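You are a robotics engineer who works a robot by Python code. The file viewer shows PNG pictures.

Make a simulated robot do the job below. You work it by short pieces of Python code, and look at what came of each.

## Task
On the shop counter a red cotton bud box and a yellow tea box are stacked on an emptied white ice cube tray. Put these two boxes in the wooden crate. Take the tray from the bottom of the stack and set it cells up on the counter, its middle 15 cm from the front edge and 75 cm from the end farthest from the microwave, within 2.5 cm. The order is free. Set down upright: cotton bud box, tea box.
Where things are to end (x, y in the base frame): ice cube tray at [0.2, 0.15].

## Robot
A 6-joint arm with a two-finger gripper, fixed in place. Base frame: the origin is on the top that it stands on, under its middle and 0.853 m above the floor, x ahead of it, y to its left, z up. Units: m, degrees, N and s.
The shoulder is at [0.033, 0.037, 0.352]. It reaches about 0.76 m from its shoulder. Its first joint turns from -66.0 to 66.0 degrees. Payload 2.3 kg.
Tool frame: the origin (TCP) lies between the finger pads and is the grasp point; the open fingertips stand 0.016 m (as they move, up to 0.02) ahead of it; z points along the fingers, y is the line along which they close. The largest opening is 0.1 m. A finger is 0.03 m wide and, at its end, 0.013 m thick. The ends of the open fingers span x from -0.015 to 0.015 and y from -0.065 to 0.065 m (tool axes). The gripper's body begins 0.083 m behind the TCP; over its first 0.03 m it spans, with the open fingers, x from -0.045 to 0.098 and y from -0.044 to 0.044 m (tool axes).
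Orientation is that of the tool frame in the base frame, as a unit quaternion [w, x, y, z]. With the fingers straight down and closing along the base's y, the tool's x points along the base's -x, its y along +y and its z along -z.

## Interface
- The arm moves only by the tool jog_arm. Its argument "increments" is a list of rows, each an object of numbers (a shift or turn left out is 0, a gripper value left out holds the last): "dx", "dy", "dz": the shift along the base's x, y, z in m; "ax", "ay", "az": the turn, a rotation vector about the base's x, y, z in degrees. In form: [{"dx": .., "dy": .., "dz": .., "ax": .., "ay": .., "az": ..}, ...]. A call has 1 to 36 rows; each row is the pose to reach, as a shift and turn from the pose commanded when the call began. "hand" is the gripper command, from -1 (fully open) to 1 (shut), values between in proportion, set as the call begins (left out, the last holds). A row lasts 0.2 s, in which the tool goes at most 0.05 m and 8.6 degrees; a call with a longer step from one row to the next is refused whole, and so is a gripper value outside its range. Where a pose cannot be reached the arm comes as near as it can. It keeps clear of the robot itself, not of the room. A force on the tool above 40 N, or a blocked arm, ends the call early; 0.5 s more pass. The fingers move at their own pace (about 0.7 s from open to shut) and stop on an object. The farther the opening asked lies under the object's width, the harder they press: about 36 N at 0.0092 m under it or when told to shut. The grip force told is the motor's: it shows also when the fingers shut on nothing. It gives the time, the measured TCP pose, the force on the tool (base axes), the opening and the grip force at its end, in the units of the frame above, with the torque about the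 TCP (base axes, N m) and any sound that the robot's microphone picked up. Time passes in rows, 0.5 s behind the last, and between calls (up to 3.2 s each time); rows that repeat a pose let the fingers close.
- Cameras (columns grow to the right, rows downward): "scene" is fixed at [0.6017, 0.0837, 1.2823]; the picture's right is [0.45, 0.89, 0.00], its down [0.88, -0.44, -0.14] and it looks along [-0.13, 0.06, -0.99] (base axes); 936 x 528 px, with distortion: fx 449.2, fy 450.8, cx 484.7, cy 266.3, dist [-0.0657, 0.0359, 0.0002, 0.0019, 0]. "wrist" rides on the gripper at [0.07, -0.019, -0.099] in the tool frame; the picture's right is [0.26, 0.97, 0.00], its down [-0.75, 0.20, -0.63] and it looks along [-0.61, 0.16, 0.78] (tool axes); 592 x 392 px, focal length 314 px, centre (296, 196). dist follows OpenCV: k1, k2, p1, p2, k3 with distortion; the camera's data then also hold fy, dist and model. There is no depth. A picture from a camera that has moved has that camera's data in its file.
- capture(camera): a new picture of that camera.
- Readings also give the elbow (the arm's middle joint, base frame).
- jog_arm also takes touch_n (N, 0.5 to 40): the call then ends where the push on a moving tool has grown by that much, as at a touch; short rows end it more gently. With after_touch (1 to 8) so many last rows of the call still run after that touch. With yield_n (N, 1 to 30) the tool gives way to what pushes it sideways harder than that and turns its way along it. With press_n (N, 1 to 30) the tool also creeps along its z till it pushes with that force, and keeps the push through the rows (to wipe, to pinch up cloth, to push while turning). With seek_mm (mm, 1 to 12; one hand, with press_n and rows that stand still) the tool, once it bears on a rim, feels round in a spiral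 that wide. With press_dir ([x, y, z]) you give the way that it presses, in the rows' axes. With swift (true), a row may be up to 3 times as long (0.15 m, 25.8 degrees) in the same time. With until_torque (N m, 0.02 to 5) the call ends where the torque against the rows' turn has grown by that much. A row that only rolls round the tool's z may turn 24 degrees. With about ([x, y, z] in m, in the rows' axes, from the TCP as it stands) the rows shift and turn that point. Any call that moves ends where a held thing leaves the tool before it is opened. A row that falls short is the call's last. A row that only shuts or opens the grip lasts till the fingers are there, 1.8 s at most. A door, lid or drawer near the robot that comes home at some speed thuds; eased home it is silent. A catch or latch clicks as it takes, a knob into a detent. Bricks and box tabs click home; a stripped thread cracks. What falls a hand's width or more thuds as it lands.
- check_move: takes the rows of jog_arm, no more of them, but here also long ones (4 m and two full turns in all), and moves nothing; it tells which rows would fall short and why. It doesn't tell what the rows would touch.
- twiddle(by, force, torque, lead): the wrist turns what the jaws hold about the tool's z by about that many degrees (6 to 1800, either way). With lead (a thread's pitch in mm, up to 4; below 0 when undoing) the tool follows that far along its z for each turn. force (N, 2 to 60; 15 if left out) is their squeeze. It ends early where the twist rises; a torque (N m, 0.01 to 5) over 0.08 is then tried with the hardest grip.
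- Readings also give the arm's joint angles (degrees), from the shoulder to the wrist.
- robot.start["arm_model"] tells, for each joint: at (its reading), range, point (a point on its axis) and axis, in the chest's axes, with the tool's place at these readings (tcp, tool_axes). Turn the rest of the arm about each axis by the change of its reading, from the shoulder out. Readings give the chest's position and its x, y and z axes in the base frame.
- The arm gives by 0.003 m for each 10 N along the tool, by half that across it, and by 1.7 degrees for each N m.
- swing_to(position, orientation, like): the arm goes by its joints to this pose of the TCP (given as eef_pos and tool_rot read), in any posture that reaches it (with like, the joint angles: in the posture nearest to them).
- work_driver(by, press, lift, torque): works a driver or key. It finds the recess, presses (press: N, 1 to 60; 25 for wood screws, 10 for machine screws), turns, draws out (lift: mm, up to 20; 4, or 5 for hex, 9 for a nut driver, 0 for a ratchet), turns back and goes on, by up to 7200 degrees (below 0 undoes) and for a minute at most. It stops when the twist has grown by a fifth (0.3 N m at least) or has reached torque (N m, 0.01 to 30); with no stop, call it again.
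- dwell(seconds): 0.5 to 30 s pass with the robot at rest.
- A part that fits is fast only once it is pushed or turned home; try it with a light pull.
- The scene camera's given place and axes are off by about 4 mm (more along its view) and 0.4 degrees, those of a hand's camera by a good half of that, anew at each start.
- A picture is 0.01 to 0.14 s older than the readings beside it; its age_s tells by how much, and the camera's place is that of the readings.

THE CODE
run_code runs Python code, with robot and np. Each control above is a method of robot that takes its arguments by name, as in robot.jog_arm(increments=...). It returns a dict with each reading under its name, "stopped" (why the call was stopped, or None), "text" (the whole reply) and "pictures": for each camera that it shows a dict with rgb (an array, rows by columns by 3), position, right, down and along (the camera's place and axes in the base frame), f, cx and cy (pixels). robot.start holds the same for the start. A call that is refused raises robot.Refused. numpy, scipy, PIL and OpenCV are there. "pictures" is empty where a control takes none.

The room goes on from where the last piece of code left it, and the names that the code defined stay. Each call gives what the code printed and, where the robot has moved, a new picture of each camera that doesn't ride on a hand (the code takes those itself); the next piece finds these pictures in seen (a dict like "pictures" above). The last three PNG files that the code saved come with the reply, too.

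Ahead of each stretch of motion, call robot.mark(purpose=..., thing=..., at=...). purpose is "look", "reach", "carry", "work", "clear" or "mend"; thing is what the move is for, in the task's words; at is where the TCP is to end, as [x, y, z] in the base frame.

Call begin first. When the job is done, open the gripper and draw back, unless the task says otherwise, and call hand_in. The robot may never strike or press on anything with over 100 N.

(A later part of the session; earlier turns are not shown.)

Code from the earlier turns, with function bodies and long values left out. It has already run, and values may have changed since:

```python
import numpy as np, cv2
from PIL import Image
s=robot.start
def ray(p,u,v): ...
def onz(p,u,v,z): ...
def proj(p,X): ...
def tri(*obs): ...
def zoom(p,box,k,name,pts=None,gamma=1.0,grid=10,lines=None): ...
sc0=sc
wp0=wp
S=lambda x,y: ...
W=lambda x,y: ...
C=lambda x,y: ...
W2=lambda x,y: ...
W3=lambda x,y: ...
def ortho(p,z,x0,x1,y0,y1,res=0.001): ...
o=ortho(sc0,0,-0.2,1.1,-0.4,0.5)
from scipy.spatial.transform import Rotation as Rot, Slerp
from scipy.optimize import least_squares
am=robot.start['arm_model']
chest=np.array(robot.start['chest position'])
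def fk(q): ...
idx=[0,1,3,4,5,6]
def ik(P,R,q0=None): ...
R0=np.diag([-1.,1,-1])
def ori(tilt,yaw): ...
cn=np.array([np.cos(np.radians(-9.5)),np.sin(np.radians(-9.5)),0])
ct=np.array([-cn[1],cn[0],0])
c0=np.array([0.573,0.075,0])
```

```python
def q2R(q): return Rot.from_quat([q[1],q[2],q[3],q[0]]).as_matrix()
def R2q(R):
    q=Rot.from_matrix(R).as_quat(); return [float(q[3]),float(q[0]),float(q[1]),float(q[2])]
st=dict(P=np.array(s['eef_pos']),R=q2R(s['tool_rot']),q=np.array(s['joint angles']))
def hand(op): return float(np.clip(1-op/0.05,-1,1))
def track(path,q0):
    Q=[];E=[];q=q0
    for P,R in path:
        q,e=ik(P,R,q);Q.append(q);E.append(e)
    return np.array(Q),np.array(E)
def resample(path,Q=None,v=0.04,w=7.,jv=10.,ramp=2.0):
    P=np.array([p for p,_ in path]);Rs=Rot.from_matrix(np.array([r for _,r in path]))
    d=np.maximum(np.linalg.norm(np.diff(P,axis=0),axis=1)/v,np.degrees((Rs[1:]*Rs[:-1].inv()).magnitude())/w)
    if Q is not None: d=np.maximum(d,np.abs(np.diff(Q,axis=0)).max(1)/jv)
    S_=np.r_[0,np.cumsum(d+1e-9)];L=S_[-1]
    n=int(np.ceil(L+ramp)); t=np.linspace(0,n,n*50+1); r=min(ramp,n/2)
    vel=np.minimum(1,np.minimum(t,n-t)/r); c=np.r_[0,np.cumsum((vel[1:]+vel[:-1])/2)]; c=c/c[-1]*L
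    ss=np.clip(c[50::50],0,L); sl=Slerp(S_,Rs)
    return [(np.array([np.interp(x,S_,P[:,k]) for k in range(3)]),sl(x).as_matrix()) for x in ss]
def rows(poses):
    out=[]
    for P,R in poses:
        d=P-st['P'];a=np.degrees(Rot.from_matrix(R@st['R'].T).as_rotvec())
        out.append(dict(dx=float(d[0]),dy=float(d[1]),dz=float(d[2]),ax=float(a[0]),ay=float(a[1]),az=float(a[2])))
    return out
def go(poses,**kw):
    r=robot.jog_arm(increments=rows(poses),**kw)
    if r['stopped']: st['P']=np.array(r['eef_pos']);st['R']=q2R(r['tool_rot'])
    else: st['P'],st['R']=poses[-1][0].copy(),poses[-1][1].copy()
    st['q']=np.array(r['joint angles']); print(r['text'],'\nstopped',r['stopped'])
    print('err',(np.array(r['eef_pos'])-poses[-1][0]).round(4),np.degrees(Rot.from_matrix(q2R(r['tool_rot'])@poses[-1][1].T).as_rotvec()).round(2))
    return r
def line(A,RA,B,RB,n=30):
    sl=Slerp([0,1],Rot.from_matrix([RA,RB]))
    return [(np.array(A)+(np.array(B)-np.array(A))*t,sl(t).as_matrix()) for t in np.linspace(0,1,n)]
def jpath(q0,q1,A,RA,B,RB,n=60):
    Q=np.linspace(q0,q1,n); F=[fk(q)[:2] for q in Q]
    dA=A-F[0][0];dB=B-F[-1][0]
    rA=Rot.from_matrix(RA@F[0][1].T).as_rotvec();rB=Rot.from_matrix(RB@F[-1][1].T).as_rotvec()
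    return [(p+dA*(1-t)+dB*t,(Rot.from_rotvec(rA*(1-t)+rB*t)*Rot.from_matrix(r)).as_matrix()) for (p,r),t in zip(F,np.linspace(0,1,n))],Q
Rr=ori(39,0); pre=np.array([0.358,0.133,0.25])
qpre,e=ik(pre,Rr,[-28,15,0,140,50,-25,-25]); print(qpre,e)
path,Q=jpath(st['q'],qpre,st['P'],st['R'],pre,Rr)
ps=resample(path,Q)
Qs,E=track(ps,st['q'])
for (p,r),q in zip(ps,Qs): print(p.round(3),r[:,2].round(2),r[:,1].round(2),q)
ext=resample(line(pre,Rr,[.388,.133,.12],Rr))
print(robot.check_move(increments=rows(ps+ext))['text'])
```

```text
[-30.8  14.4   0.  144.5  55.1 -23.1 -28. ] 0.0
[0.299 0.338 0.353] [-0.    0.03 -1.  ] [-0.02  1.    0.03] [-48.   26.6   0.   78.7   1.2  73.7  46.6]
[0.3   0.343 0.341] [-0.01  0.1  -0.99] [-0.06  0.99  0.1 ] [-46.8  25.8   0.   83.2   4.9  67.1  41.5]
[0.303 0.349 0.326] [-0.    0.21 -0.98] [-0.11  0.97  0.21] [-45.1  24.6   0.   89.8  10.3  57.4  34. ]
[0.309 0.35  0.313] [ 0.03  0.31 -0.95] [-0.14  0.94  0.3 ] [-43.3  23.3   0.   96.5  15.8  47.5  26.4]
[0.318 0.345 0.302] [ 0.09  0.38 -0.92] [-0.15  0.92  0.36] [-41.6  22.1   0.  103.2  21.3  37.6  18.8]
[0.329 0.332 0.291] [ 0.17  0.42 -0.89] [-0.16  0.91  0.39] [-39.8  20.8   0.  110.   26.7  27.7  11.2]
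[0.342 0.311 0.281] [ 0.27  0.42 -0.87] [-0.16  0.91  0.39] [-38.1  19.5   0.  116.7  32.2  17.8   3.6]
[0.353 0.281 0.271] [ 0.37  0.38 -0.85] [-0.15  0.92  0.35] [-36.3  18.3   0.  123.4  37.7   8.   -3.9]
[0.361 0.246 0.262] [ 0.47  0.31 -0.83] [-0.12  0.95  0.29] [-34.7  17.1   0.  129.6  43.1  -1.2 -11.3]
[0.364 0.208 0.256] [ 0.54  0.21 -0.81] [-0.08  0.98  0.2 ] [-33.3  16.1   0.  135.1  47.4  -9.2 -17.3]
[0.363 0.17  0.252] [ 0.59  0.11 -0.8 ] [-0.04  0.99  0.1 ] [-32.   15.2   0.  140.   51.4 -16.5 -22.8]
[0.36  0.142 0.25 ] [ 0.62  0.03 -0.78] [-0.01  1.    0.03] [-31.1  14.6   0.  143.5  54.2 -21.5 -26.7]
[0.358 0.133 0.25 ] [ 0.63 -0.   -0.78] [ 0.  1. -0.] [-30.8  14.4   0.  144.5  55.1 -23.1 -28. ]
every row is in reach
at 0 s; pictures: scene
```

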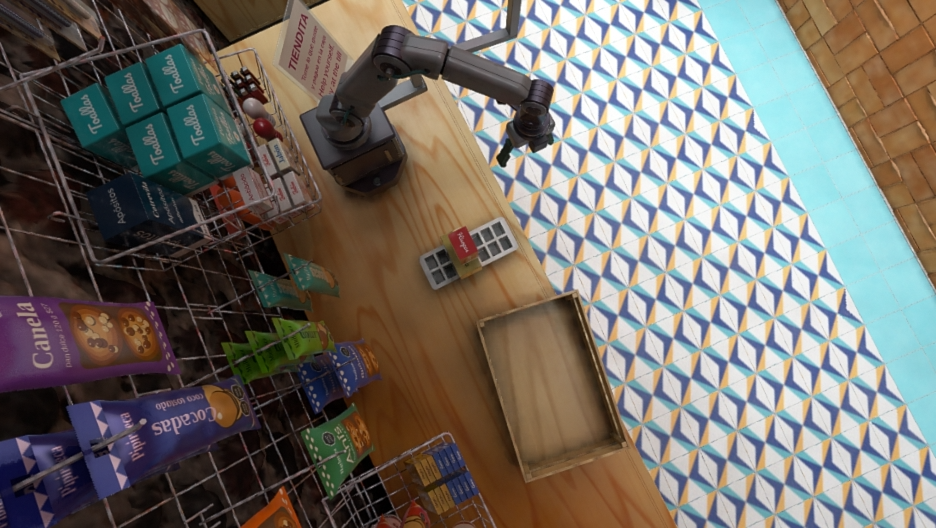

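```python
AX=[np.array(a)/max(np.linalg.norm(a),1e-9) for a in am['axis']]
def fkv(Q):
    n=len(Q);R=np.tile(np.eye(3),(n,1,1));t=np.zeros((n,3))
    for i in idx:
        p=np.array(am['point'][i]);Ri=Rot.from_rotvec(np.outer(np.radians(Q[:,i]-am['at'][i]),AX[i])).as_matrix()
        t=np.einsum('nij,nj->ni',R,p-Ri@p)+t;R=R@Ri
    return R@np.array(am['tcp'])+t+chest,R@np.array(am['tool_axes']).T
def bez(C_,n=200):
    from math import comb
    C_=np.array(C_,float);m=len(C_)-1;t=np.linspace(0,1,n)[:,None]
    return sum(comb(m,i)*t**i*(1-t)**(m-i)*C_[i] for i in range(m+1))
def even(P,n):
    S_=np.r_[0,np.cumsum(np.linalg.norm(np.diff(P,axis=0),axis=1))]
    return np.stack([np.interp(np.linspace(0,S_[-1],n),S_,P[:,k]) for k in range(3)],1)
def plan(curve,RB,qB,n=30,up=None,wup=0.,holdA=0,holdB=0,RA=None,qA=None,wq=18.):
    RA=st['R'] if RA is None else RA
    P=even(curve,n); qA=ik(P[0],RA,st['q'] if qA is None else qA)[0]; qB=ik(P[-1],RB,qB)[0]
    def mk(x):
        Q=np.linspace(qA,qB,n);Q[1:-1][:,idx]=x.reshape(-1,6);return Q
    def f(x):
        Q=mk(x);p,R=fkv(Q);r=Rot.from_matrix(R)
        res=[((p-P)/0.001).ravel(),(np.degrees((r[1:]*r[:-1].inv()).as_rotvec())/7).ravel(),(np.diff(Q,axis=0)/wq).ravel(),(np.diff(Q,2,axis=0)/8).ravel()]
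        if up is not None: res.append(wup*np.degrees((R@up)[:,:2]).ravel())
        if holdA: res.append(np.degrees((r[:holdA]*Rot.from_matrix(RA).inv()).as_rotvec()).ravel())
        if holdB: res.append(np.degrees((r[-holdB:]*Rot.from_matrix(RB).inv()).as_rotvec()).ravel())
        return np.concatenate(res)
    rg=np.array(am['range'])[idx]
    sol=least_squares(f,np.linspace(qA,qB,n)[1:-1][:,idx].ravel(),bounds=(np.tile(rg[:,0],n-2),np.tile(rg[:,1],n-2)),max_nfev=150)
    Q=mk(sol.x);p,R=fkv(Q)
    path=[(P[i],Rot.from_matrix(R[i]).as_matrix()) for i in range(n)];path[0]=(P[0],RA);path[-1]=(P[-1],RB)
    print('pos resid',np.abs(p-P).max().round(4))
    return path,Q
def show(ps):
    Qs,E=track(ps,st['q'])
    for (p,r),q,e in zip(ps,Qs,E): print(p.round(3),r[:,2].round(2),r[:,1].round(2),q,e)
    print(robot.check_move(increments=rows(ps))['text'])
np.set_printoptions(suppress=True,linewidth=160)
pre=np.array([0.36,0.133,0.255])
path,Q=plan(bez([st['P'],[0.345,0.16,0.32],pre]),Rr,qpre)
ps=resample(path,Q,jv=13); show(ps)
ext=resample(line(pre,Rr,[.388,.133,.12],Rr))
print(robot.check_move(increments=rows(ps+ext))['text'])
```

```text
pos resid 0.0002
[0.301 0.329 0.356] [ 0.01  0.02 -1.  ] [-0.01  1.    0.02] [-47.6  25.2   0.   80.3   0.1  73.2  47. ] 0.0
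[0.306 0.309 0.351] [ 0.06  0.08 -1.  ] [-0.03  1.    0.07] [-45.   20.3   0.   89.5   0.8  64.9  42.9] 0.0
[0.314 0.28  0.344] [ 0.13  0.16 -0.98] [-0.07  0.99  0.15] [-40.8  14.1   0.  101.3   2.6  53.1  36.1] 0.0
[0.321 0.252 0.335] [ 0.2   0.23 -0.95] [-0.1   0.97  0.22] [-36.2   9.1   0.  112.    5.9  41.5  27.8] 0.0
[0.329 0.225 0.325] [ 0.29  0.29 -0.91] [-0.13  0.96  0.26] [-31.4   5.3   0.  121.8  11.3  29.7  17.4] 0.0
[0.337 0.198 0.314] [ 0.39  0.31 -0.87] [-0.15  0.95  0.28] [-27.4   3.1   0.  130.4  19.2  17.9   5.3] 0.0
[0.344 0.175 0.301] [ 0.48  0.29 -0.83] [-0.14  0.96  0.25] [-25.4   3.    0.  137.2  28.6   6.6  -6.6] 0.0
[0.351 0.156 0.286] [ 0.56  0.21 -0.8 ] [-0.11  0.98  0.18] [-25.7   4.9   0.  141.8  40.3  -4.5 -18.4] 0.0
[0.356 0.142 0.271] [ 0.61  0.11 -0.79] [-0.06  0.99  0.1 ] [-27.7   8.6   0.  143.8  49.6 -14.  -25.9] 0.0
[0.359 0.135 0.259] [ 0.63  0.03 -0.78] [-0.01  1.    0.02] [-29.8  12.1   0.  143.9  56.2 -20.2 -30.4] 0.0
[0.36  0.133 0.255] [ 0.63 -0.   -0.78] [ 0.  1. -0.] [-30.6  13.4   0.  143.8  58.2 -22.1 -31.5] 0.0
every row is in reach
every row is in reach
at 0 s; pictures: scene
```

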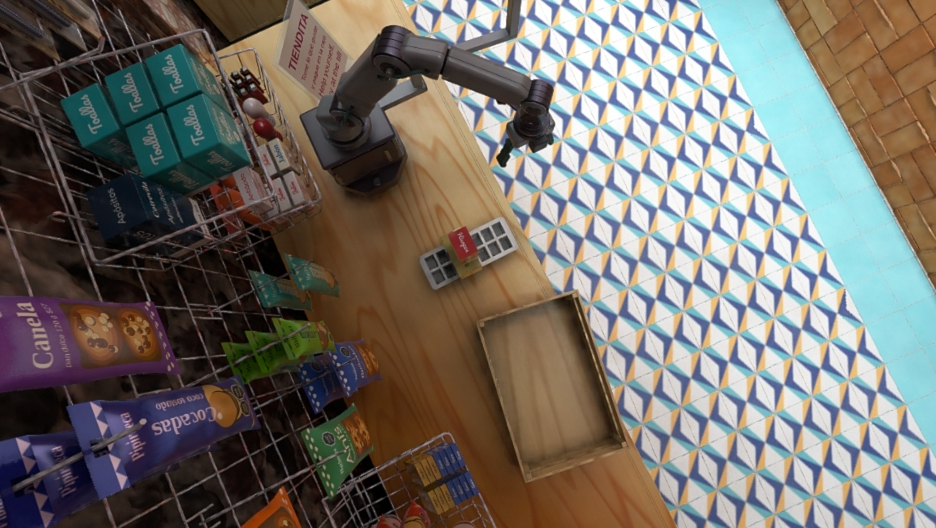

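```python
robot.mark(purpose='reach',thing='red cotton bud box',at=[0.385,0.133,0.188])
r=go(ps)
wp1=robot.capture(camera='wrist')['pictures']['wrist']
zoom(wp1,(0,0,592,392),2,'w.png',gamma=.8,grid=50)
```

```text
clock: 3.2
eef_pos: [0.3601, 0.132, 0.2569]
tool_rot: [0.334, -0.001, 0.943, 0.001]
contact_force: [0.2, -0.3, 0.5]
ft_torque: [0.02, 0.01, -0.01]
opening: 0.1001
finger_force: 0.1
joint angles: [-30.1, 12.9, 0.0, 143.9, 58.2, -21.6, -32.1]
elbow: [0.1227, 0.0707, 0.6354]
joints allow a turn about the tool's z of: [200.0, -140.0]
chest position: [0.0001, -0.0005, 0.3517]
chest axes: [[1.0, 0.0, 0.0], [0.0, 1.0, 0.0], [0.0, 0.0, 1.0]] 
stopped None
err [ 0.0001 -0.001   0.0019] [ 0.07 -0.01  0.15]
at 3 s; pictures: scene, w.png
```

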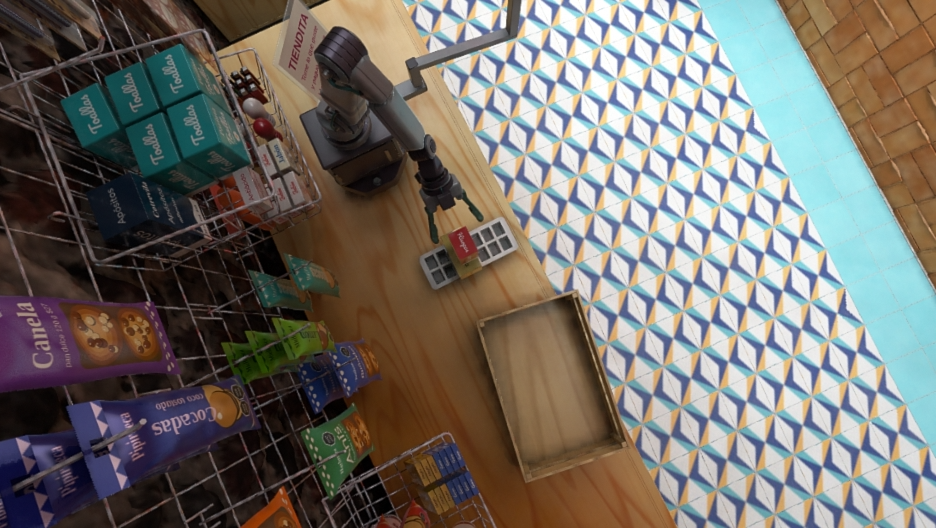

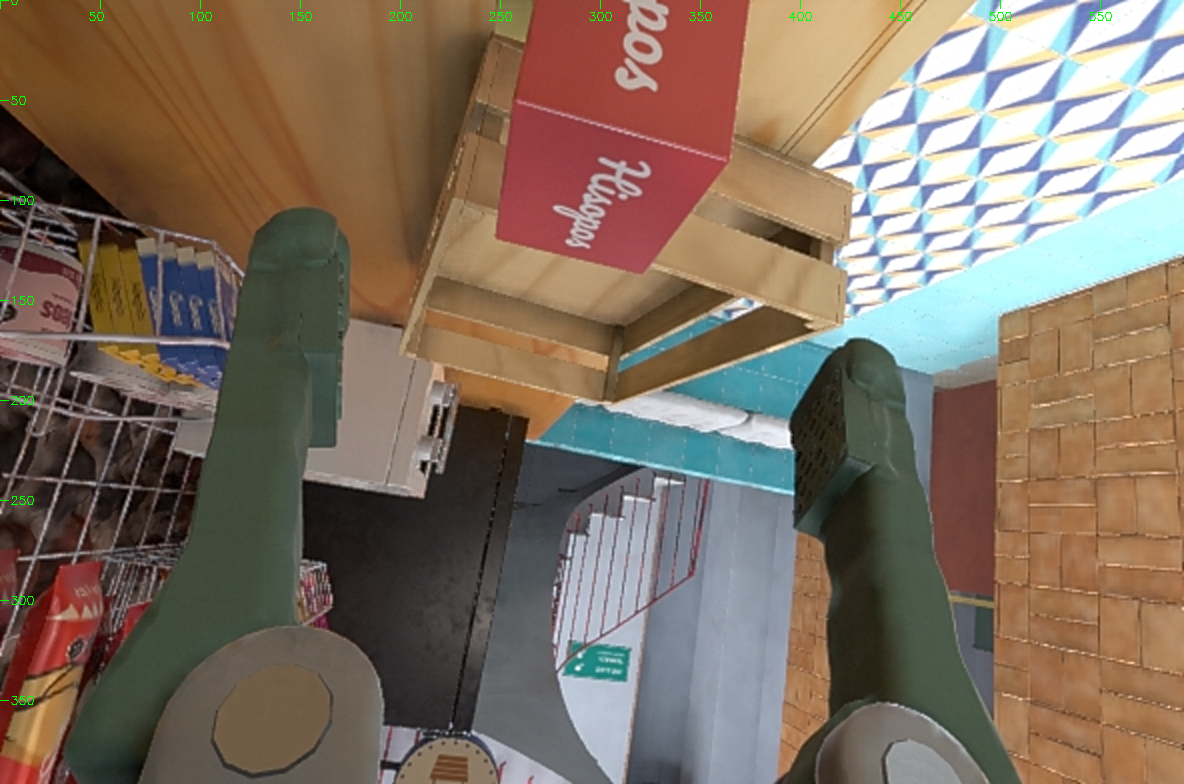

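```python
sc1=seen['scene']
zoom(wp1,(190,0,440,210),5,'w.png',gamma=.9)
zoom(sc1,(395,140,505,270),9,'a.png',gamma=.6)
print({k:v for k,v in wp1.items() if k!='rgb'})
```

```text
{'position': array([0.2427, 0.1121, 0.2887]), 'right': array([-0.2039,  0.9654, -0.1624]), 'down': array([0.1874, 0.2012, 0.9615]), 'along': array([ 0.9609,  0.1656, -0.2219]), 'f': 313.7, 'cx': 296.0, 'cy': 196.0, 'age_s': 0.03}
at 3 s; pictures: w.png, a.png
```

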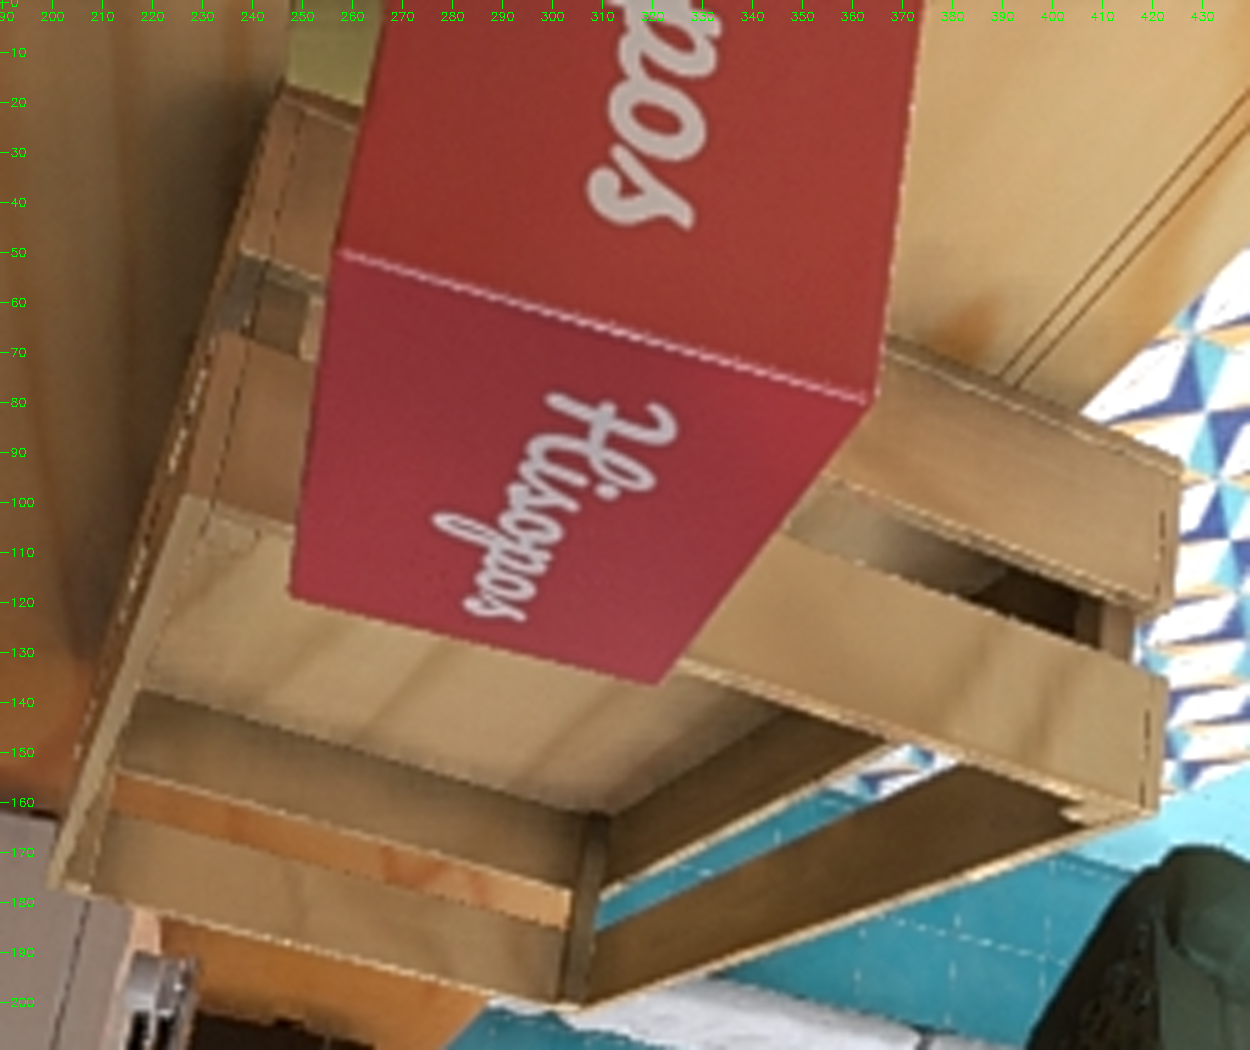

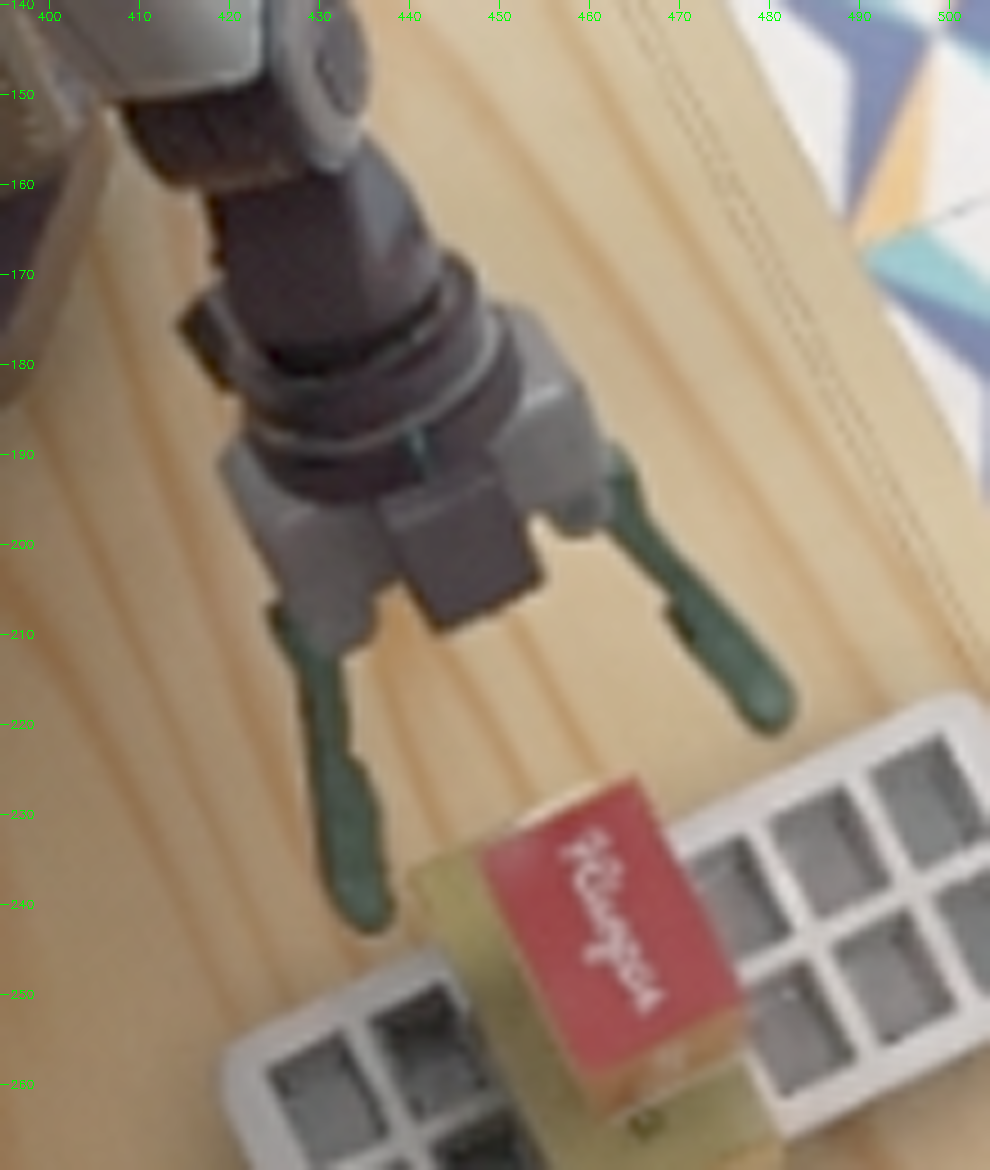

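```python
V=lambda x,y:(wp1,190+(x+.5)/5-.5,(y+.5)/5-.5)
def adj(p,d):
    B=np.stack([p['right'],p['down'],p['along']],1)
    B2=B@Rot.from_rotvec(np.radians(d[3:6])).as_matrix()
    q=dict(p);q['position']=p['position']+B@d[:3];q['right'],q['down'],q['along']=B2.T;return q
def corner(b,sx,sy,top):
    cx,cy,yaw,L,Wd,z0,z1=b;c,s_=np.cos(np.radians(yaw)),np.sin(np.radians(yaw))
    return np.array([cx+c*sx*L/2-s_*sy*Wd/2,cy+s_*sx*L/2+c*sy*Wd/2,z1 if top else z0])
obs=[('red',-1,1,1,S(555,208)),('red',1,1,1,S(680,460)),('red',1,-1,1,S(503,550)),('red',-1,-1,1,S(378,297)),
('red',-1,1,1,W(303,413)),('red',1,1,1,W(374,770)),('red',1,-1,1,W(86,710)),('red',1,1,0,W(591,562)),('red',-1,1,0,W(565,258)),('red',-1,-1,0,W(303,193)),
('red',-1,-1,1,V(336,251)),('red',-1,1,1,V(877,403)),('red',1,1,1,V(657,687)),('red',1,-1,1,V(289,596)),
('tea',-1,-1,1,S(305,318)),('tea',1,1,1,S(720,613)),('tea',1,-1,1,S(503,717)),('tea',-1,-1,1,W(193,33)),('tea',1,1,1,W(594,650)),('tea',-1,1,1,W(543,122)),('tea',-1,1,0,W(689,68)),('tea',1,-1,1,V(289,84)),
('crate',-1,-1,1,C(70,248)),('crate',-1,1,1,C(675,58)),('crate',1,1,1,C(982,1003)),('crate',1,-1,1,C(368,1220)),
('crate',-1,-1,1,W3(117,281)),('crate',-1,1,1,W3(1058,553)),('crate',-1,-1,0,W3(311,70)),('crate',-1,1,0,W3(1088,333)),
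('crate',-1,-1,1,V(186,494)),('crate',-1,1,1,V(1158,808)),('crate',1,1,1,V(585,1012)),('crate',1,-1,1,V(47,888)),('crate',-1,1,0,V(1183,463)),('crate',-1,-1,0,V(280,92))]
# tray: outer corners of the cell field (y index as fraction)
obs+=[('tray',-1,1,1,S(897,160)),('tray',1,1,1,S(1027,412)),('tray',-1,-1,1,S(143,540)),('tray',1,-1,1,S(272,797)),('tray',-1,1,1,W(1133,266)),('tray',1,1,1,W(1098,560))]
def unpack(x):
    return x[:6],x[6:12],dict(red=np.r_[x[12:17],x[23],x[17]],tea=np.r_[x[18:23],x[29],x[23]],tray=np.r_[x[24:29],0,x[29]],crate=np.r_[x[30:35],0,x[35]])
def fba(x):
    ds,dw,B=unpack(x);res=[ds[:3]/np.array([.004,.004,.008]),ds[3:]/.4,dw[:3]/.0025,dw[3:]/.25]
    for n,sx,sy,t,(p,u,v) in obs:
        res.append((proj(adj(p,ds if 'dist' in p else dw),corner(B[n],sx,sy,t))[0]-[u,v])/.5)
    return np.concatenate(res)
x0=np.r_[np.zeros(12),.388,.133,0,.069,.049,.209,.389,.123,0,.118,.064,.117,.387,.14,0,.08,.235,.045,.79,.18,-9.5,.41,.27,.118]
sol=least_squares(fba,x0,x_scale='jac');ds,dw,B=unpack(sol.x)
print(ds.round(4),dw.round(4));[print(k,v.round(4)) for k,v in B.items()]
print((sol.fun[12:].reshape(-1,2)*.5).round(1).tolist())
print(np.sqrt(np.diag(np.linalg.inv(sol.jac.T@sol.jac))).round(4))
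```

```text
[-0.0021 -0.0001 -0.0054 -0.2403  0.288  -0.3964] [ 0.0022 -0.0028 -0.0047  0.1483  0.3766  0.0567]
red [0.3905 0.1318 0.2083 0.0692 0.0492 0.1057 0.2001]
tea [ 0.3905  0.1228 -0.0199  0.1191  0.0641  0.0326  0.1057]
tray [0.3903 0.1424 0.6828 0.0816 0.2401 0.     0.0326]
crate [ 0.8046  0.1805 -8.9659  0.4205  0.2787  0.      0.1114]
[[0.1, 0.5], [0.0, -0.0], [-0.2, -0.1], [-0.1, 0.3], [0.1, 0.3], [0.2, -0.1], [-0.2, 0.0], [0.1, -0.3], [-0.2, 0.1], [0.9, -0.2], [-0.1, -0.3], [-0.1, -0.2], [0.1, 0.2], [-0.2, 0.5], [0.4, -0.0], [-0.1, -0.5], [-0.0, -0.3], [-0.5, -0.5], [-0.4, 0.4], [0.4, 1.2], [-0.4, -0.7], [0.4, 0.1], [-0.7, 0.4], [-0.5, 0.0], [1.4, 0.4], [-0.5, -0.7], [0.8, 0.6], [-0.1, -0.4], [-0.4, 1.3], [0.0, -0.5], [-0.1, -0.5], [-0.3, 0.9], [-0.4, 0.6], [0.4, -0.6], [-0.1, 0.4], [0.3, -1.5], [0.0, 0.2], [0.2, 0.1], [0.1, -0.1], [-0.1, -0.1], [-0.2, -0.1], [0.2, -0.0]]
[0.0033 0.0033 0.0038 0.1729 0.1738 0.1253 0.0023 0.0012 0.0007 0.0926 0.0889 0.0807 0.001  0.0024 0.1798 0.0004 0.0003 0.0007 0.0011 0.0024 0.2124 0.0006
 0.0004 0.0008 0.0012 0.0026 0.2788 0.0008 0.0013 0.0016 0.0019 0.0026 0.1198 0.0019 0.0007 0.0006]
at 3 s; pictures: none, as the robot has not moved
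```

```python
g=np.array([0.387,0.1322,0.183])
ps=resample(line(st['P'],st['R'],g,Rr),v=0.025)
r=go(ps,hand=hand(0.08))
wp2=robot.capture(camera='wrist')['pictures']['wrist']
zoom(wp2,(0,0,592,392),2,'a.png',gamma=.8,grid=50)
if not r['stopped'] and np.linalg.norm(r['contact_force'])<2:
    r=go([(g,Rr)],hand=hand(0.044))
    wp3=robot.capture(camera='wrist')['pictures']['wrist']
    zoom(wp3,(0,0,592,392),2,'w.png',gamma=.8,grid=50)
```

```text
clock: 4.7
eef_pos: [0.3871, 0.1306, 0.1831]
tool_rot: [0.334, -0.001, 0.943, 0.001]
contact_force: [-0.1, 0.0, 0.1]
ft_torque: [-0.01, 0.01, -0.01]
opening: 0.0801
finger_force: 0.0
joint angles: [-27.4, 32.6, 0.0, 141.1, 31.4, -33.4, -5.1]
elbow: [0.2053, 0.107, 0.5879]
joints allow a turn about the tool's z of: [170.0, -160.0]
chest position: [0.0001, -0.0005, 0.3517]
chest axes: [[1.0, 0.0, 0.0], [0.0, 1.0, 0.0], [0.0, 0.0, 1.0]] 
stopped None
err [ 0.0001 -0.0016  0.0001] [ 0.07 -0.01  0.15]
clock: 5.4
eef_pos: [0.387, 0.1307, 0.183]
tool_rot: [0.334, -0.001, 0.943, 0.001]
contact_force: [0.3, 0.7, 0.0]
mean force: [-0.21, -0.16, 0.36]
ft_torque: [-0.03, -0.01, 0.0]
opening: 0.0492
finger_force: 14.6
joint angles: [-27.4, 32.6, 0.0, 141.1, 31.3, -33.5, -5.0]
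elbow: [0.2053, 0.107, 0.5879]
joints allow a turn about the tool's z of: [170.0, -160.0]
chest position: [0.0001, -0.0005, 0.3517]
chest axes: [[1.0, 0.0, 0.0], [0.0, 1.0, 0.0], [0.0, 0.0, 1.0]] 
stopped None
err [ 0.     -0.0015  0.    ] [ 0.07 -0.01  0.15]
at 5 s; pictures: scene, a.png, w.png
```

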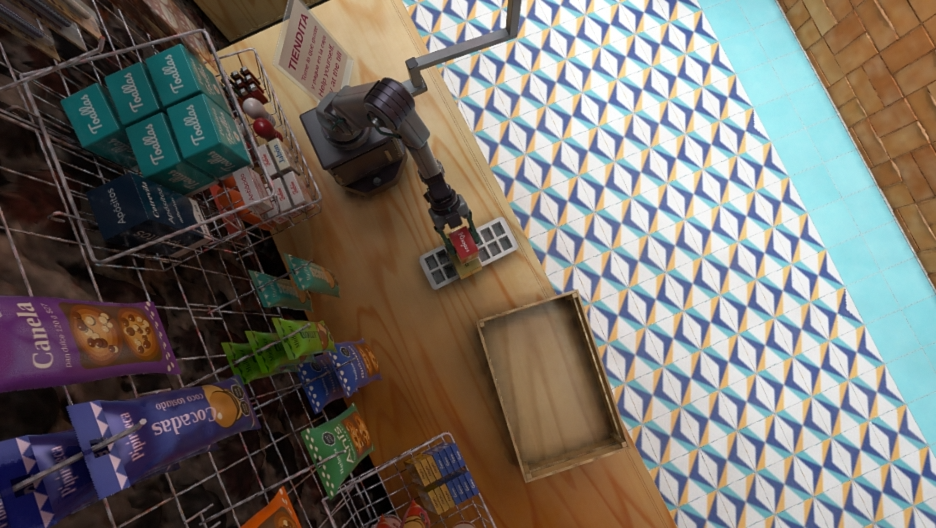

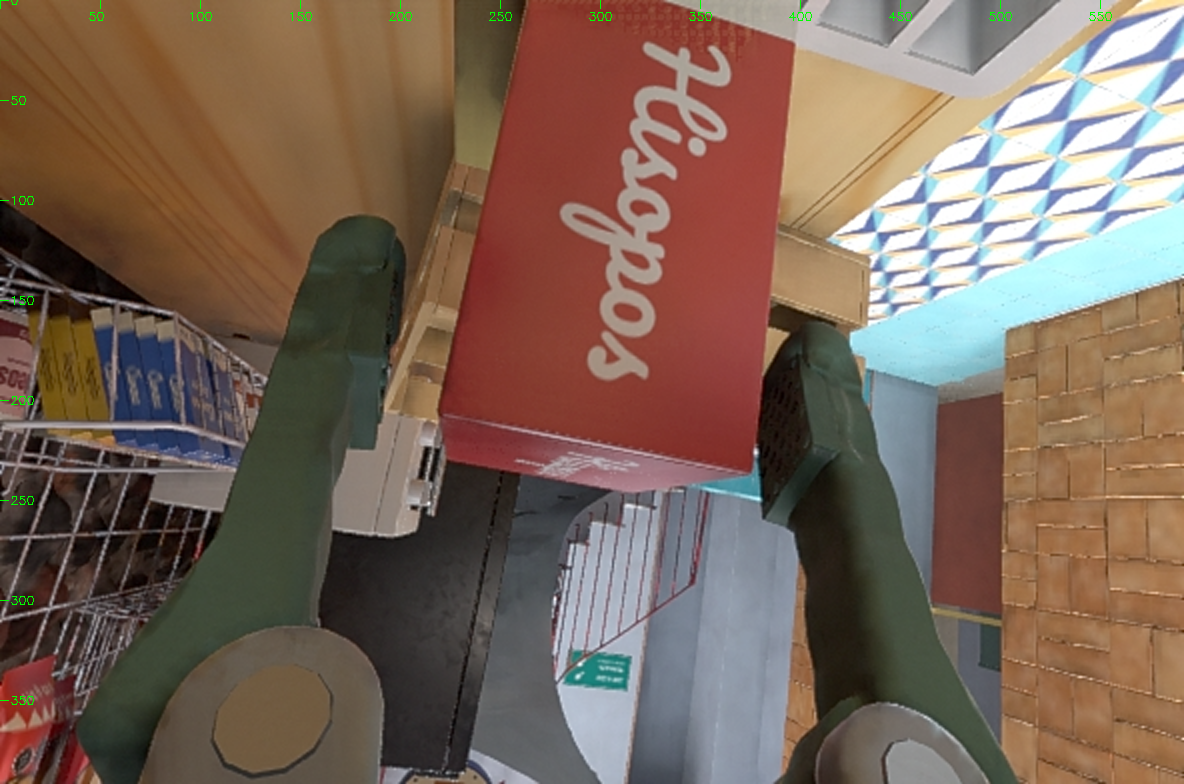

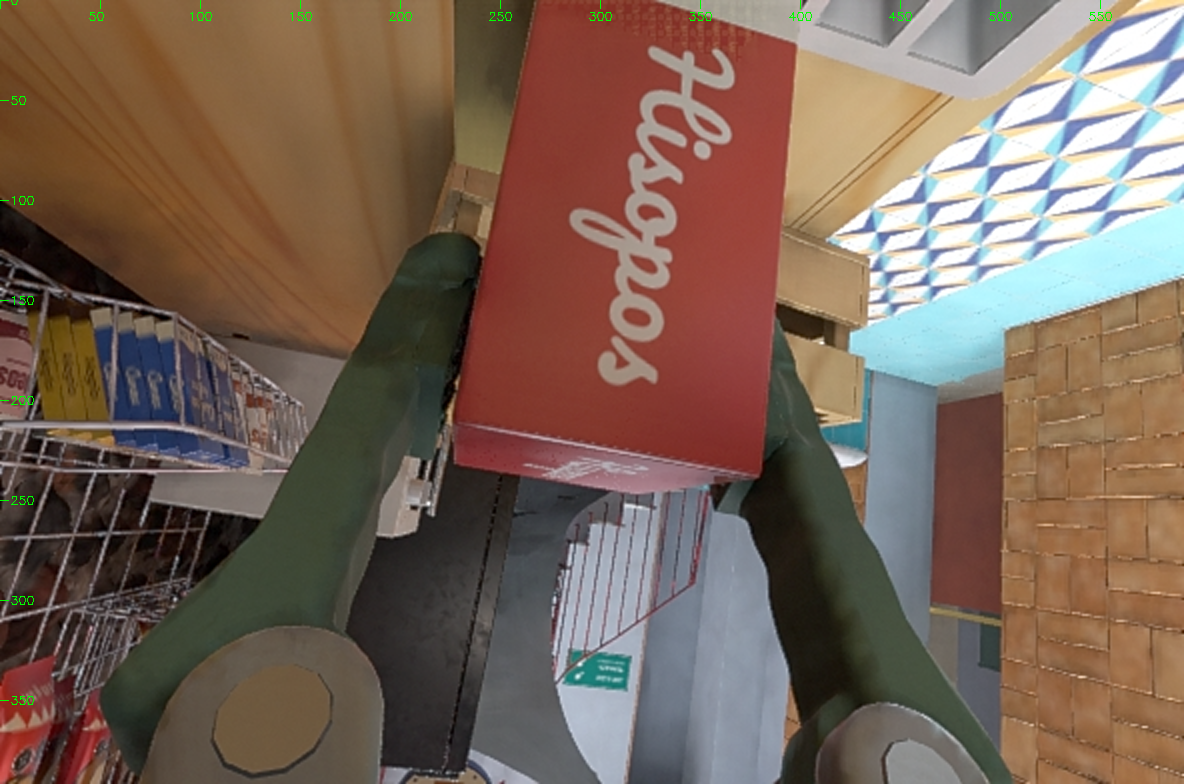

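```python
def edges(b,T=None):
    E=[]
    cs={(sx,sy,t):corner(b,sx,sy,t) for sx in(-1,1) for sy in(-1,1) for t in(0,1)}
    if T is not None: cs={k:T(v) for k,v in cs.items()}
    ks=list(cs)
    for i,a in enumerate(ks):
        for b_ in ks[i+1:]:
            if sum(x!=y for x,y in zip(a,b_))==1:E.append((cs[a],cs[b_]))
    return E
def fitpose(p,b,pts,lins,k=2):
    c=np.array([b[0],b[1],(b[5]+b[6])/2])
    def TT(x): return lambda X:Rot.from_rotvec(np.radians(x[3:])).apply(X-c)+c+x[:3]
    def f(x):
        T=TT(x);res=[x[:3]/.003,x[3:]/3]
        for key,uv in pts: res.append((proj(p,T(corner(b,*key)))[0]-((np.array(uv)+.5)/k-.5))/.5)
        for k1,k2,uv in lins:
            A_,B_=proj(p,[T(corner(b,*k1)),T(corner(b,*k2))]);d=(B_-A_)/np.linalg.norm(B_-A_);e=(np.array(uv)+.5)/k-.5-A_
            res.append([(d[0]*e[1]-d[1]*e[0])/.5])
        return np.concatenate(res)
    s_=least_squares(f,np.zeros(6),x_scale=[.001]*3+[1]*3);print(s_.x.round(4),s_.fun[6:].round(1));return s_.x
fitpose(adj(wp2,dw),B['red'],[((-1,-1,1),(440,414)),((-1,1,1),(752,472)),((1,-1,1),(447,461))],[((-1,-1,1),(-1,-1,0),(527,0)),((-1,1,1),(-1,1,0),(796,40))])
fitpose(adj(wp3,dw),B['red'],[((-1,-1,1),(454,423)),((-1,1,1),(762,477)),((1,-1,1),(454,465))],[((-1,-1,1),(-1,-1,0),(535,0)),((-1,1,1),(-1,1,0),(798,40))])
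zoom(adj(wp3,dw),(180,0,460,270),4,'w.png',lines=edges(B['red'])+edges(B['crate']))
# crate floor height
yw=np.radians(B['crate'][2]);cn=np.array([np.cos(yw),np.sin(yw),0]);ct=np.array([-cn[1],cn[0],0]);c0=corner(B['crate'],-1,-1,0)
for uv,nrm,off in (((140,688),cn,.4205-.008),((580,812),cn,.4205-.008),((612,815),ct,.2787-.008),((790,707),ct,.2787-.008)):
    o,d=ray(adj(wp1,dw),*V(*uv)[1:]);t=(off-(o-c0)@nrm)/(d@nrm);print('floor',(o+t*d).round(4))
tgt=c0+.063*cn+.165*ct+[0,0,.087];Rt=ori(39,-1);print(c0,tgt,ik(tgt,Rt,[-22,88,0,30,-27,30,42]))
top=tgt.copy();top[2]=.185;low=tgt.copy();low[2]=.099
curve=np.r_[bez([st['P'],st['P']+[0,0,.05],st['P']+[0.03,0.01,.06],top+[-.01,0,.07],top+[0,0,.06],top]),np.linspace(top,low,50)[1:]]
path,Q=plan(curve,Rt,[-22,88,0,30,-27,30,42],n=44,up=Rr.T@[0,0,1.],wup=.3,holdA=3,holdB=11)
ps=resample(path,Q,jv=11,v=.035,ramp=3); show(ps)
```

```text
[-0.0002  0.0007 -0.0002 -0.1967 -0.3776  0.1481] [-1.2  0.   1.5  0.7  0.3 -1.3 -1.2  1.7]
[ 0.0008  0.0021  0.0002 -0.9361 -0.3239 -0.1659] [-0.9  0.5  0.8 -0.2  0.  -0.7 -0.9  0.8]
floor [0.9857 0.0306 0.0063]
floor [1.0225 0.2638 0.0049]
floor [1.0161 0.2801 0.0048]
floor [0.8309 0.3093 0.0068]
[0.57515283 0.07558437 0.        ] [0.6630977  0.22874997 0.087     ] (array([-23.6,  88. ,   0. ,  28. , -30.4,  31.2,  46.3]), 0.0)
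pos resid 0.0005
[0.387 0.132 0.189] [ 0.63 -0.   -0.78] [ 0.  1. -0.] [-27.7  31.4   0.  140.7  33.3 -32.2  -6.9] 0.0
[0.392 0.134 0.205] [ 0.63  0.01 -0.78] [-0.01  1.    0.  ] [-27.3  27.9   0.  139.6  36.4 -28.3 -11.7] 0.0
[0.413 0.141 0.222] [ 0.63  0.07 -0.78] [-0.1   0.99  0.  ] [-24.6  25.7   0.  134.9  33.2 -21.4 -16.7] 0.0
[0.444 0.153 0.232] [ 0.62  0.13 -0.78] [-0.21  0.98  0.  ] [-21.7  26.9   0.  127.3  24.6 -14.1 -16.6] 0.0
[0.476 0.164 0.237] [ 0.6   0.18 -0.78] [-0.29  0.96  0.  ] [-19.9  29.9   0.  118.6  14.5  -7.7 -11.9] 0.0
[0.509 0.176 0.241] [ 0.6   0.2  -0.78] [-0.32  0.95  0.  ] [-19.2  33.8   0.  109.1   4.6  -1.9  -4.3] 0.0
[0.541 0.187 0.242] [ 0.6   0.2  -0.78] [-0.32  0.95  0.  ] [-19.3  38.3   0.   99.   -5.7   3.8   6.2] 0.0
[0.572 0.198 0.242] [ 0.6   0.18 -0.78] [-0.28  0.96  0.  ] [-19.9  43.4   0.   88.2 -13.2   9.8  15.8] 0.0
[0.6   0.208 0.24 ] [ 0.61  0.14 -0.78] [-0.22  0.98  0.  ] [-20.8  48.7   0.   77.3 -18.4  16.   23.9] 0.0
[0.623 0.216 0.236] [ 0.62  0.1  -0.78] [-0.15  0.99  0.  ] [-21.7  54.2   0.   66.5 -21.4  22.5  30. ] 0.0
[0.642 0.222 0.23 ] [ 0.63  0.05 -0.78] [-0.09  1.   -0.  ] [-22.5  60.    0.   55.7 -23.2  28.6  34.4] 0.0
[0.657 0.227 0.216] [ 0.63  0.02 -0.78] [-0.02  1.    0.  ] [-23.2  66.6   0.   44.9 -24.9  34.   38.3] 0.0
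[0.663 0.229 0.185] [ 0.63 -0.01 -0.78] [ 0.02  1.   -0.  ] [-23.7  72.9   0.   38.3 -26.9  35.5  42.1] 0.0
[0.663 0.229 0.151] [ 0.63 -0.01 -0.78] [ 0.02  1.   -0.  ] [-23.6  77.1   0.   37.2 -29.   32.7  44.7] 0.0
[0.663 0.229 0.122] [ 0.63 -0.01 -0.78] [ 0.02  1.   -0.  ] [-23.6  81.4   0.   34.5 -30.3  31.3  46.1] 0.0
[0.663 0.229 0.105] [ 0.63 -0.01 -0.78] [ 0.02  1.   -0.  ] [-23.6  84.4   0.   31.9 -30.6  31.   46.5] 0.0
[0.663 0.229 0.099] [ 0.63 -0.01 -0.78] [0.02 1.   0.  ] [-23.6  85.5   0.   30.8 -30.7  31.   46.6] 0.0
every row is in reach
at 5 s; pictures: scene, w.png
```

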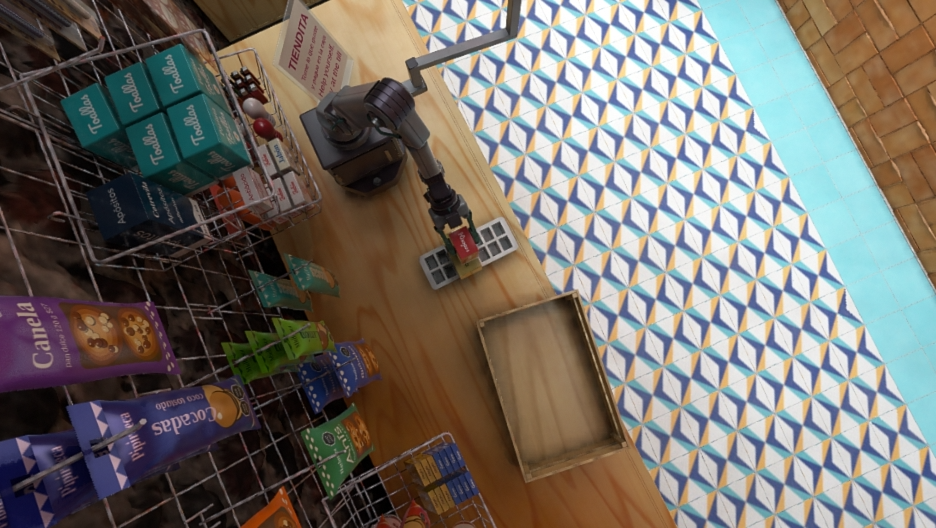

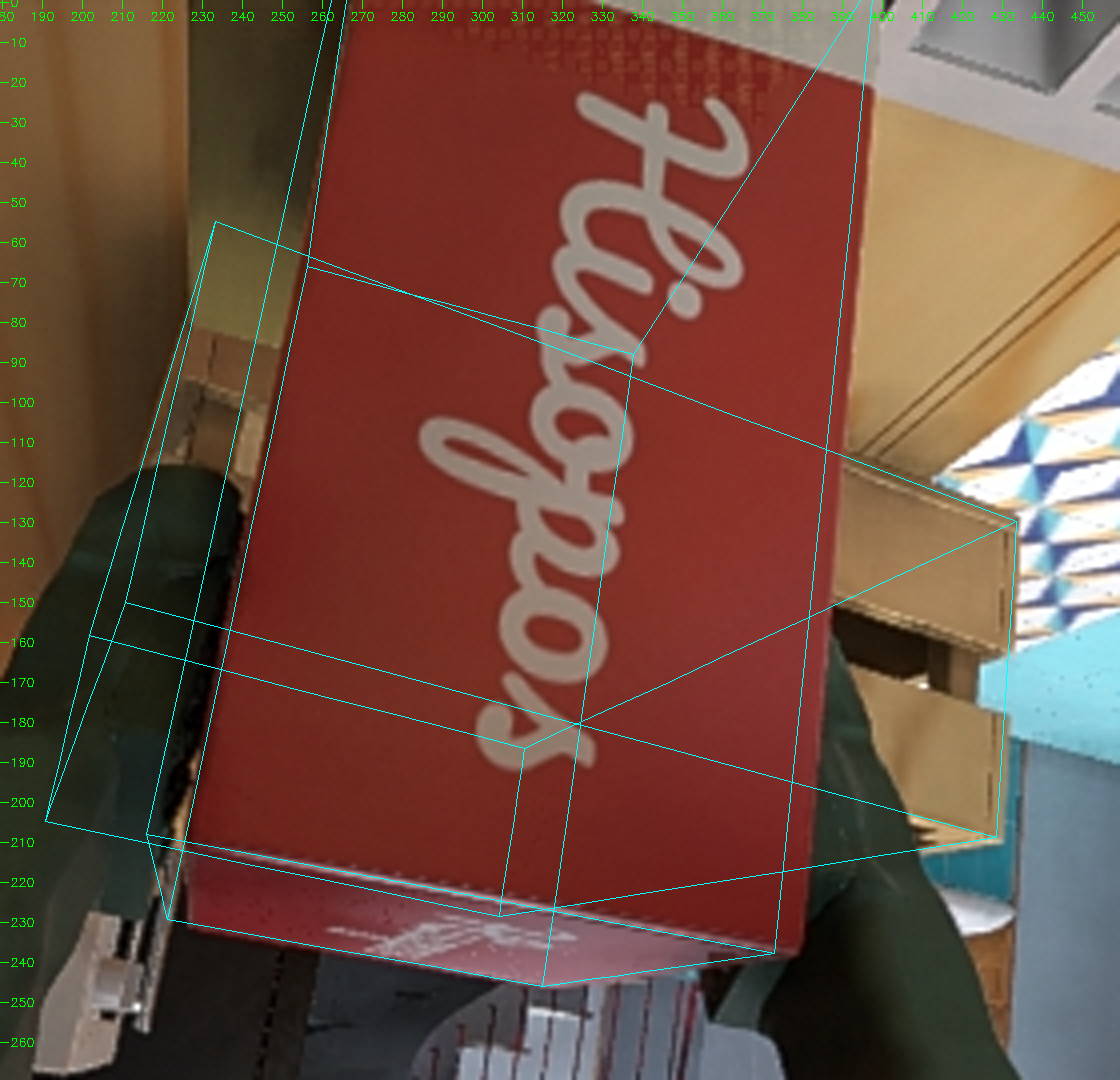

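```python
yb=np.array([0,-.0037,0]); c0t=c0+yb
tgt=c0t+.066*cn+.163*ct
top=tgt+[0,0,.185];low=tgt+[0,0,.097]
curve=np.r_[bez([st['P'],st['P']+[0,0,.05],st['P']+[0.02,0.007,.055],top+[-.01,0,.06],top+[0,0,.055],top]),np.linspace(top,low,50)[1:]]
path,Q=plan(curve,Rt,[-22,88,0,30,-27,30,42],n=44,up=Rr.T@[0,0,1.],wup=.3,holdA=3,holdB=11)
ps=resample(path,Q,jv=11,v=.035,ramp=3)
ck=robot.check_move(increments=rows(ps+[(tgt+[0,0,.076],Rt)]))['text'];print(ck,tgt,Q[-1])
if ck.startswith('every'):
    robot.mark(purpose='carry',thing='red cotton bud box',at=[float(tgt[0]),float(tgt[1]),0.084])
    r=go(ps)
    wp4=robot.capture(camera='wrist')['pictures']['wrist']
    zoom(adj(wp4,dw),(0,0,592,392),2,'w.png',gamma=.8,grid=50,lines=[(corner(B['crate'],-1,-1,1)+.08*ct,corner(B['crate'],-1,1,1))])
```

```text
pos resid 0.0003
every row is in reach [0.66574935 0.22260686 0.        ] [-23.   85.9   0.   30.4 -30.1  30.7  45.5]
clock: 9.2
eef_pos: [0.6667, 0.2225, 0.0973]
tool_rot: [0.333, 0.01, 0.943, -0.001]
contact_force: [0.1, 0.7, -1.5]
ft_torque: [-0.02, 0.01, 0.01]
opening: 0.0492
finger_force: 14.9
joint angles: [-22.8, 86.5, 0.0, 29.1, -29.3, 31.2, 44.7]
elbow: [0.323, 0.1366, 0.3454]
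joints allow a turn about the tool's z of: [120.0, -210.0]
chest position: [0.0001, -0.0005, 0.3517]
chest axes: [[1.0, 0.0, 0.0], [0.0, 1.0, 0.0], [0.0, 0.0, 1.0]] 
stopped None
err [ 0.001  -0.0001  0.0003] [ 0.28  0.1  -0.12]
at 9 s; pictures: scene, w.png
```

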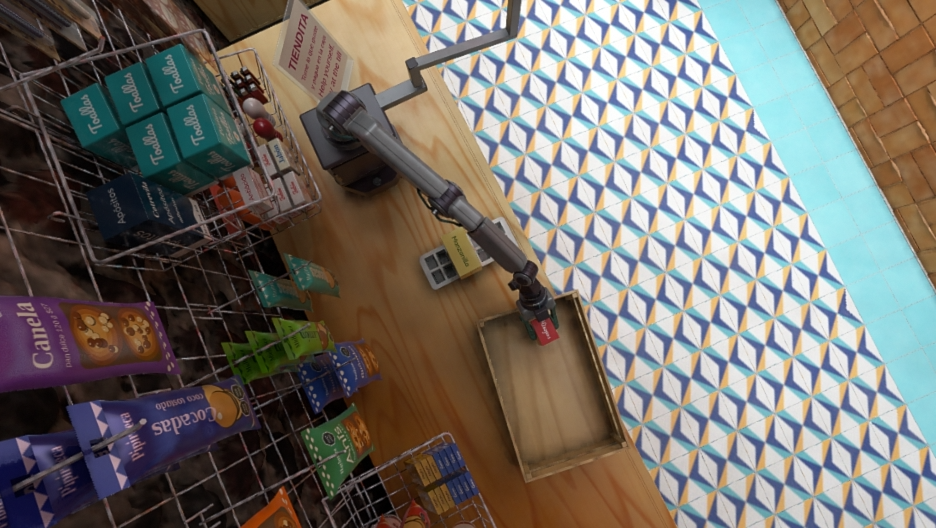

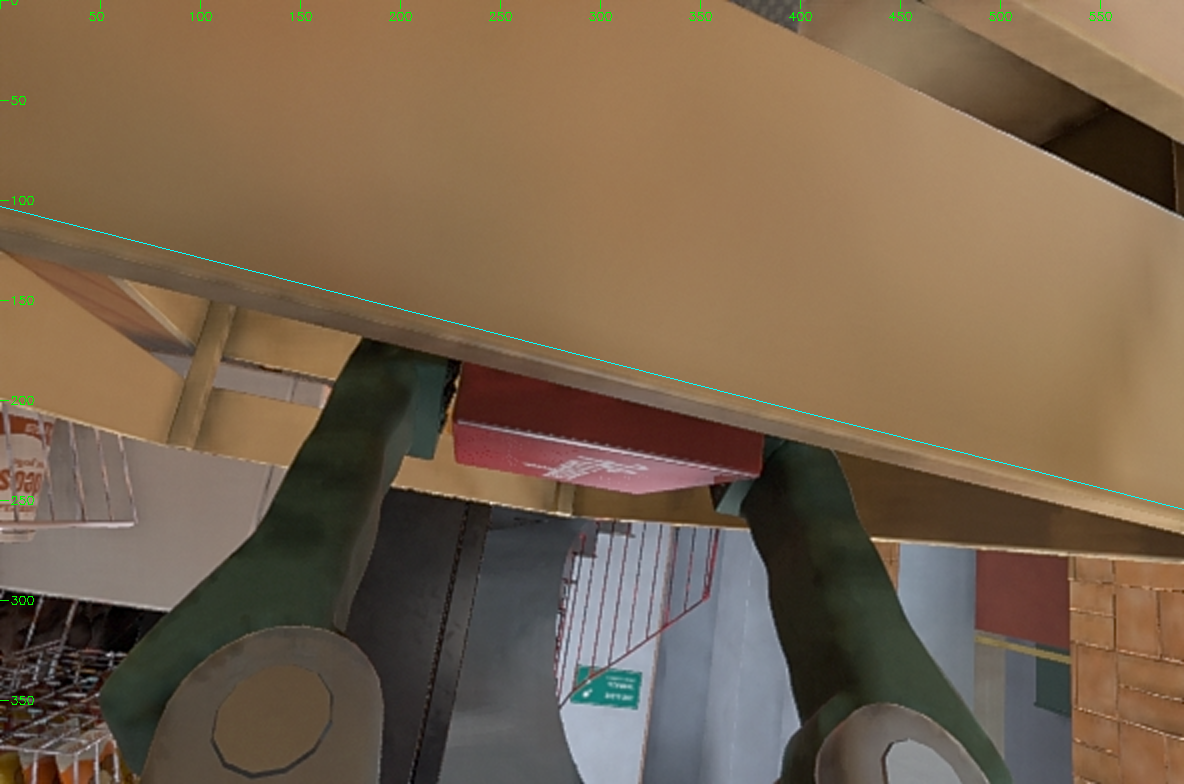

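```python
ps=[(tgt+[0,0,z],Rt) for z in (.093,.089,.0865,.0845,.0825,.0805,.0785)]
r=go(ps,touch_n=2.5)
wp5=robot.capture(camera='wrist')['pictures']['wrist']
zoom(adj(wp5,dw),(0,0,592,392),2,'w.png',gamma=.8,grid=50,lines=[(corner(B['crate'],-1,-1,1)+.08*ct,corner(B['crate'],-1,1,1))])
```

```text
clock: 11.1
eef_pos: [0.6663, 0.2237, 0.0841]
tool_rot: [0.333, 0.01, 0.943, -0.001]
contact_force: [0.2, 0.4, 0.9]
ft_torque: [0.05, -0.01, 0.0]
opening: 0.0492
finger_force: 14.4
joint angles: [-23.0, 88.4, 0.0, 27.9, -29.8, 30.7, 45.5]
elbow: [0.3206, 0.1341, 0.3337]
joints allow a turn about the tool's z of: [120.0, -220.0]
chest position: [0.0001, -0.0005, 0.3517]
chest axes: [[1.0, 0.0, 0.0], [0.0, 1.0, 0.0], [0.0, 0.0, 1.0]]
stopped in row 7: the force on the tool changed by as much as was asked; the commanded pose now lies on the row's line, as far along as the tool got 
stopped stopped in row 7: the force on the tool changed by as much as was asked; the commanded pose now lies on the row's line, as far along as the tool got
err [0.0006 0.0011 0.0056] [ 0.28  0.1  -0.12]
at 11 s; pictures: scene, w.png
```

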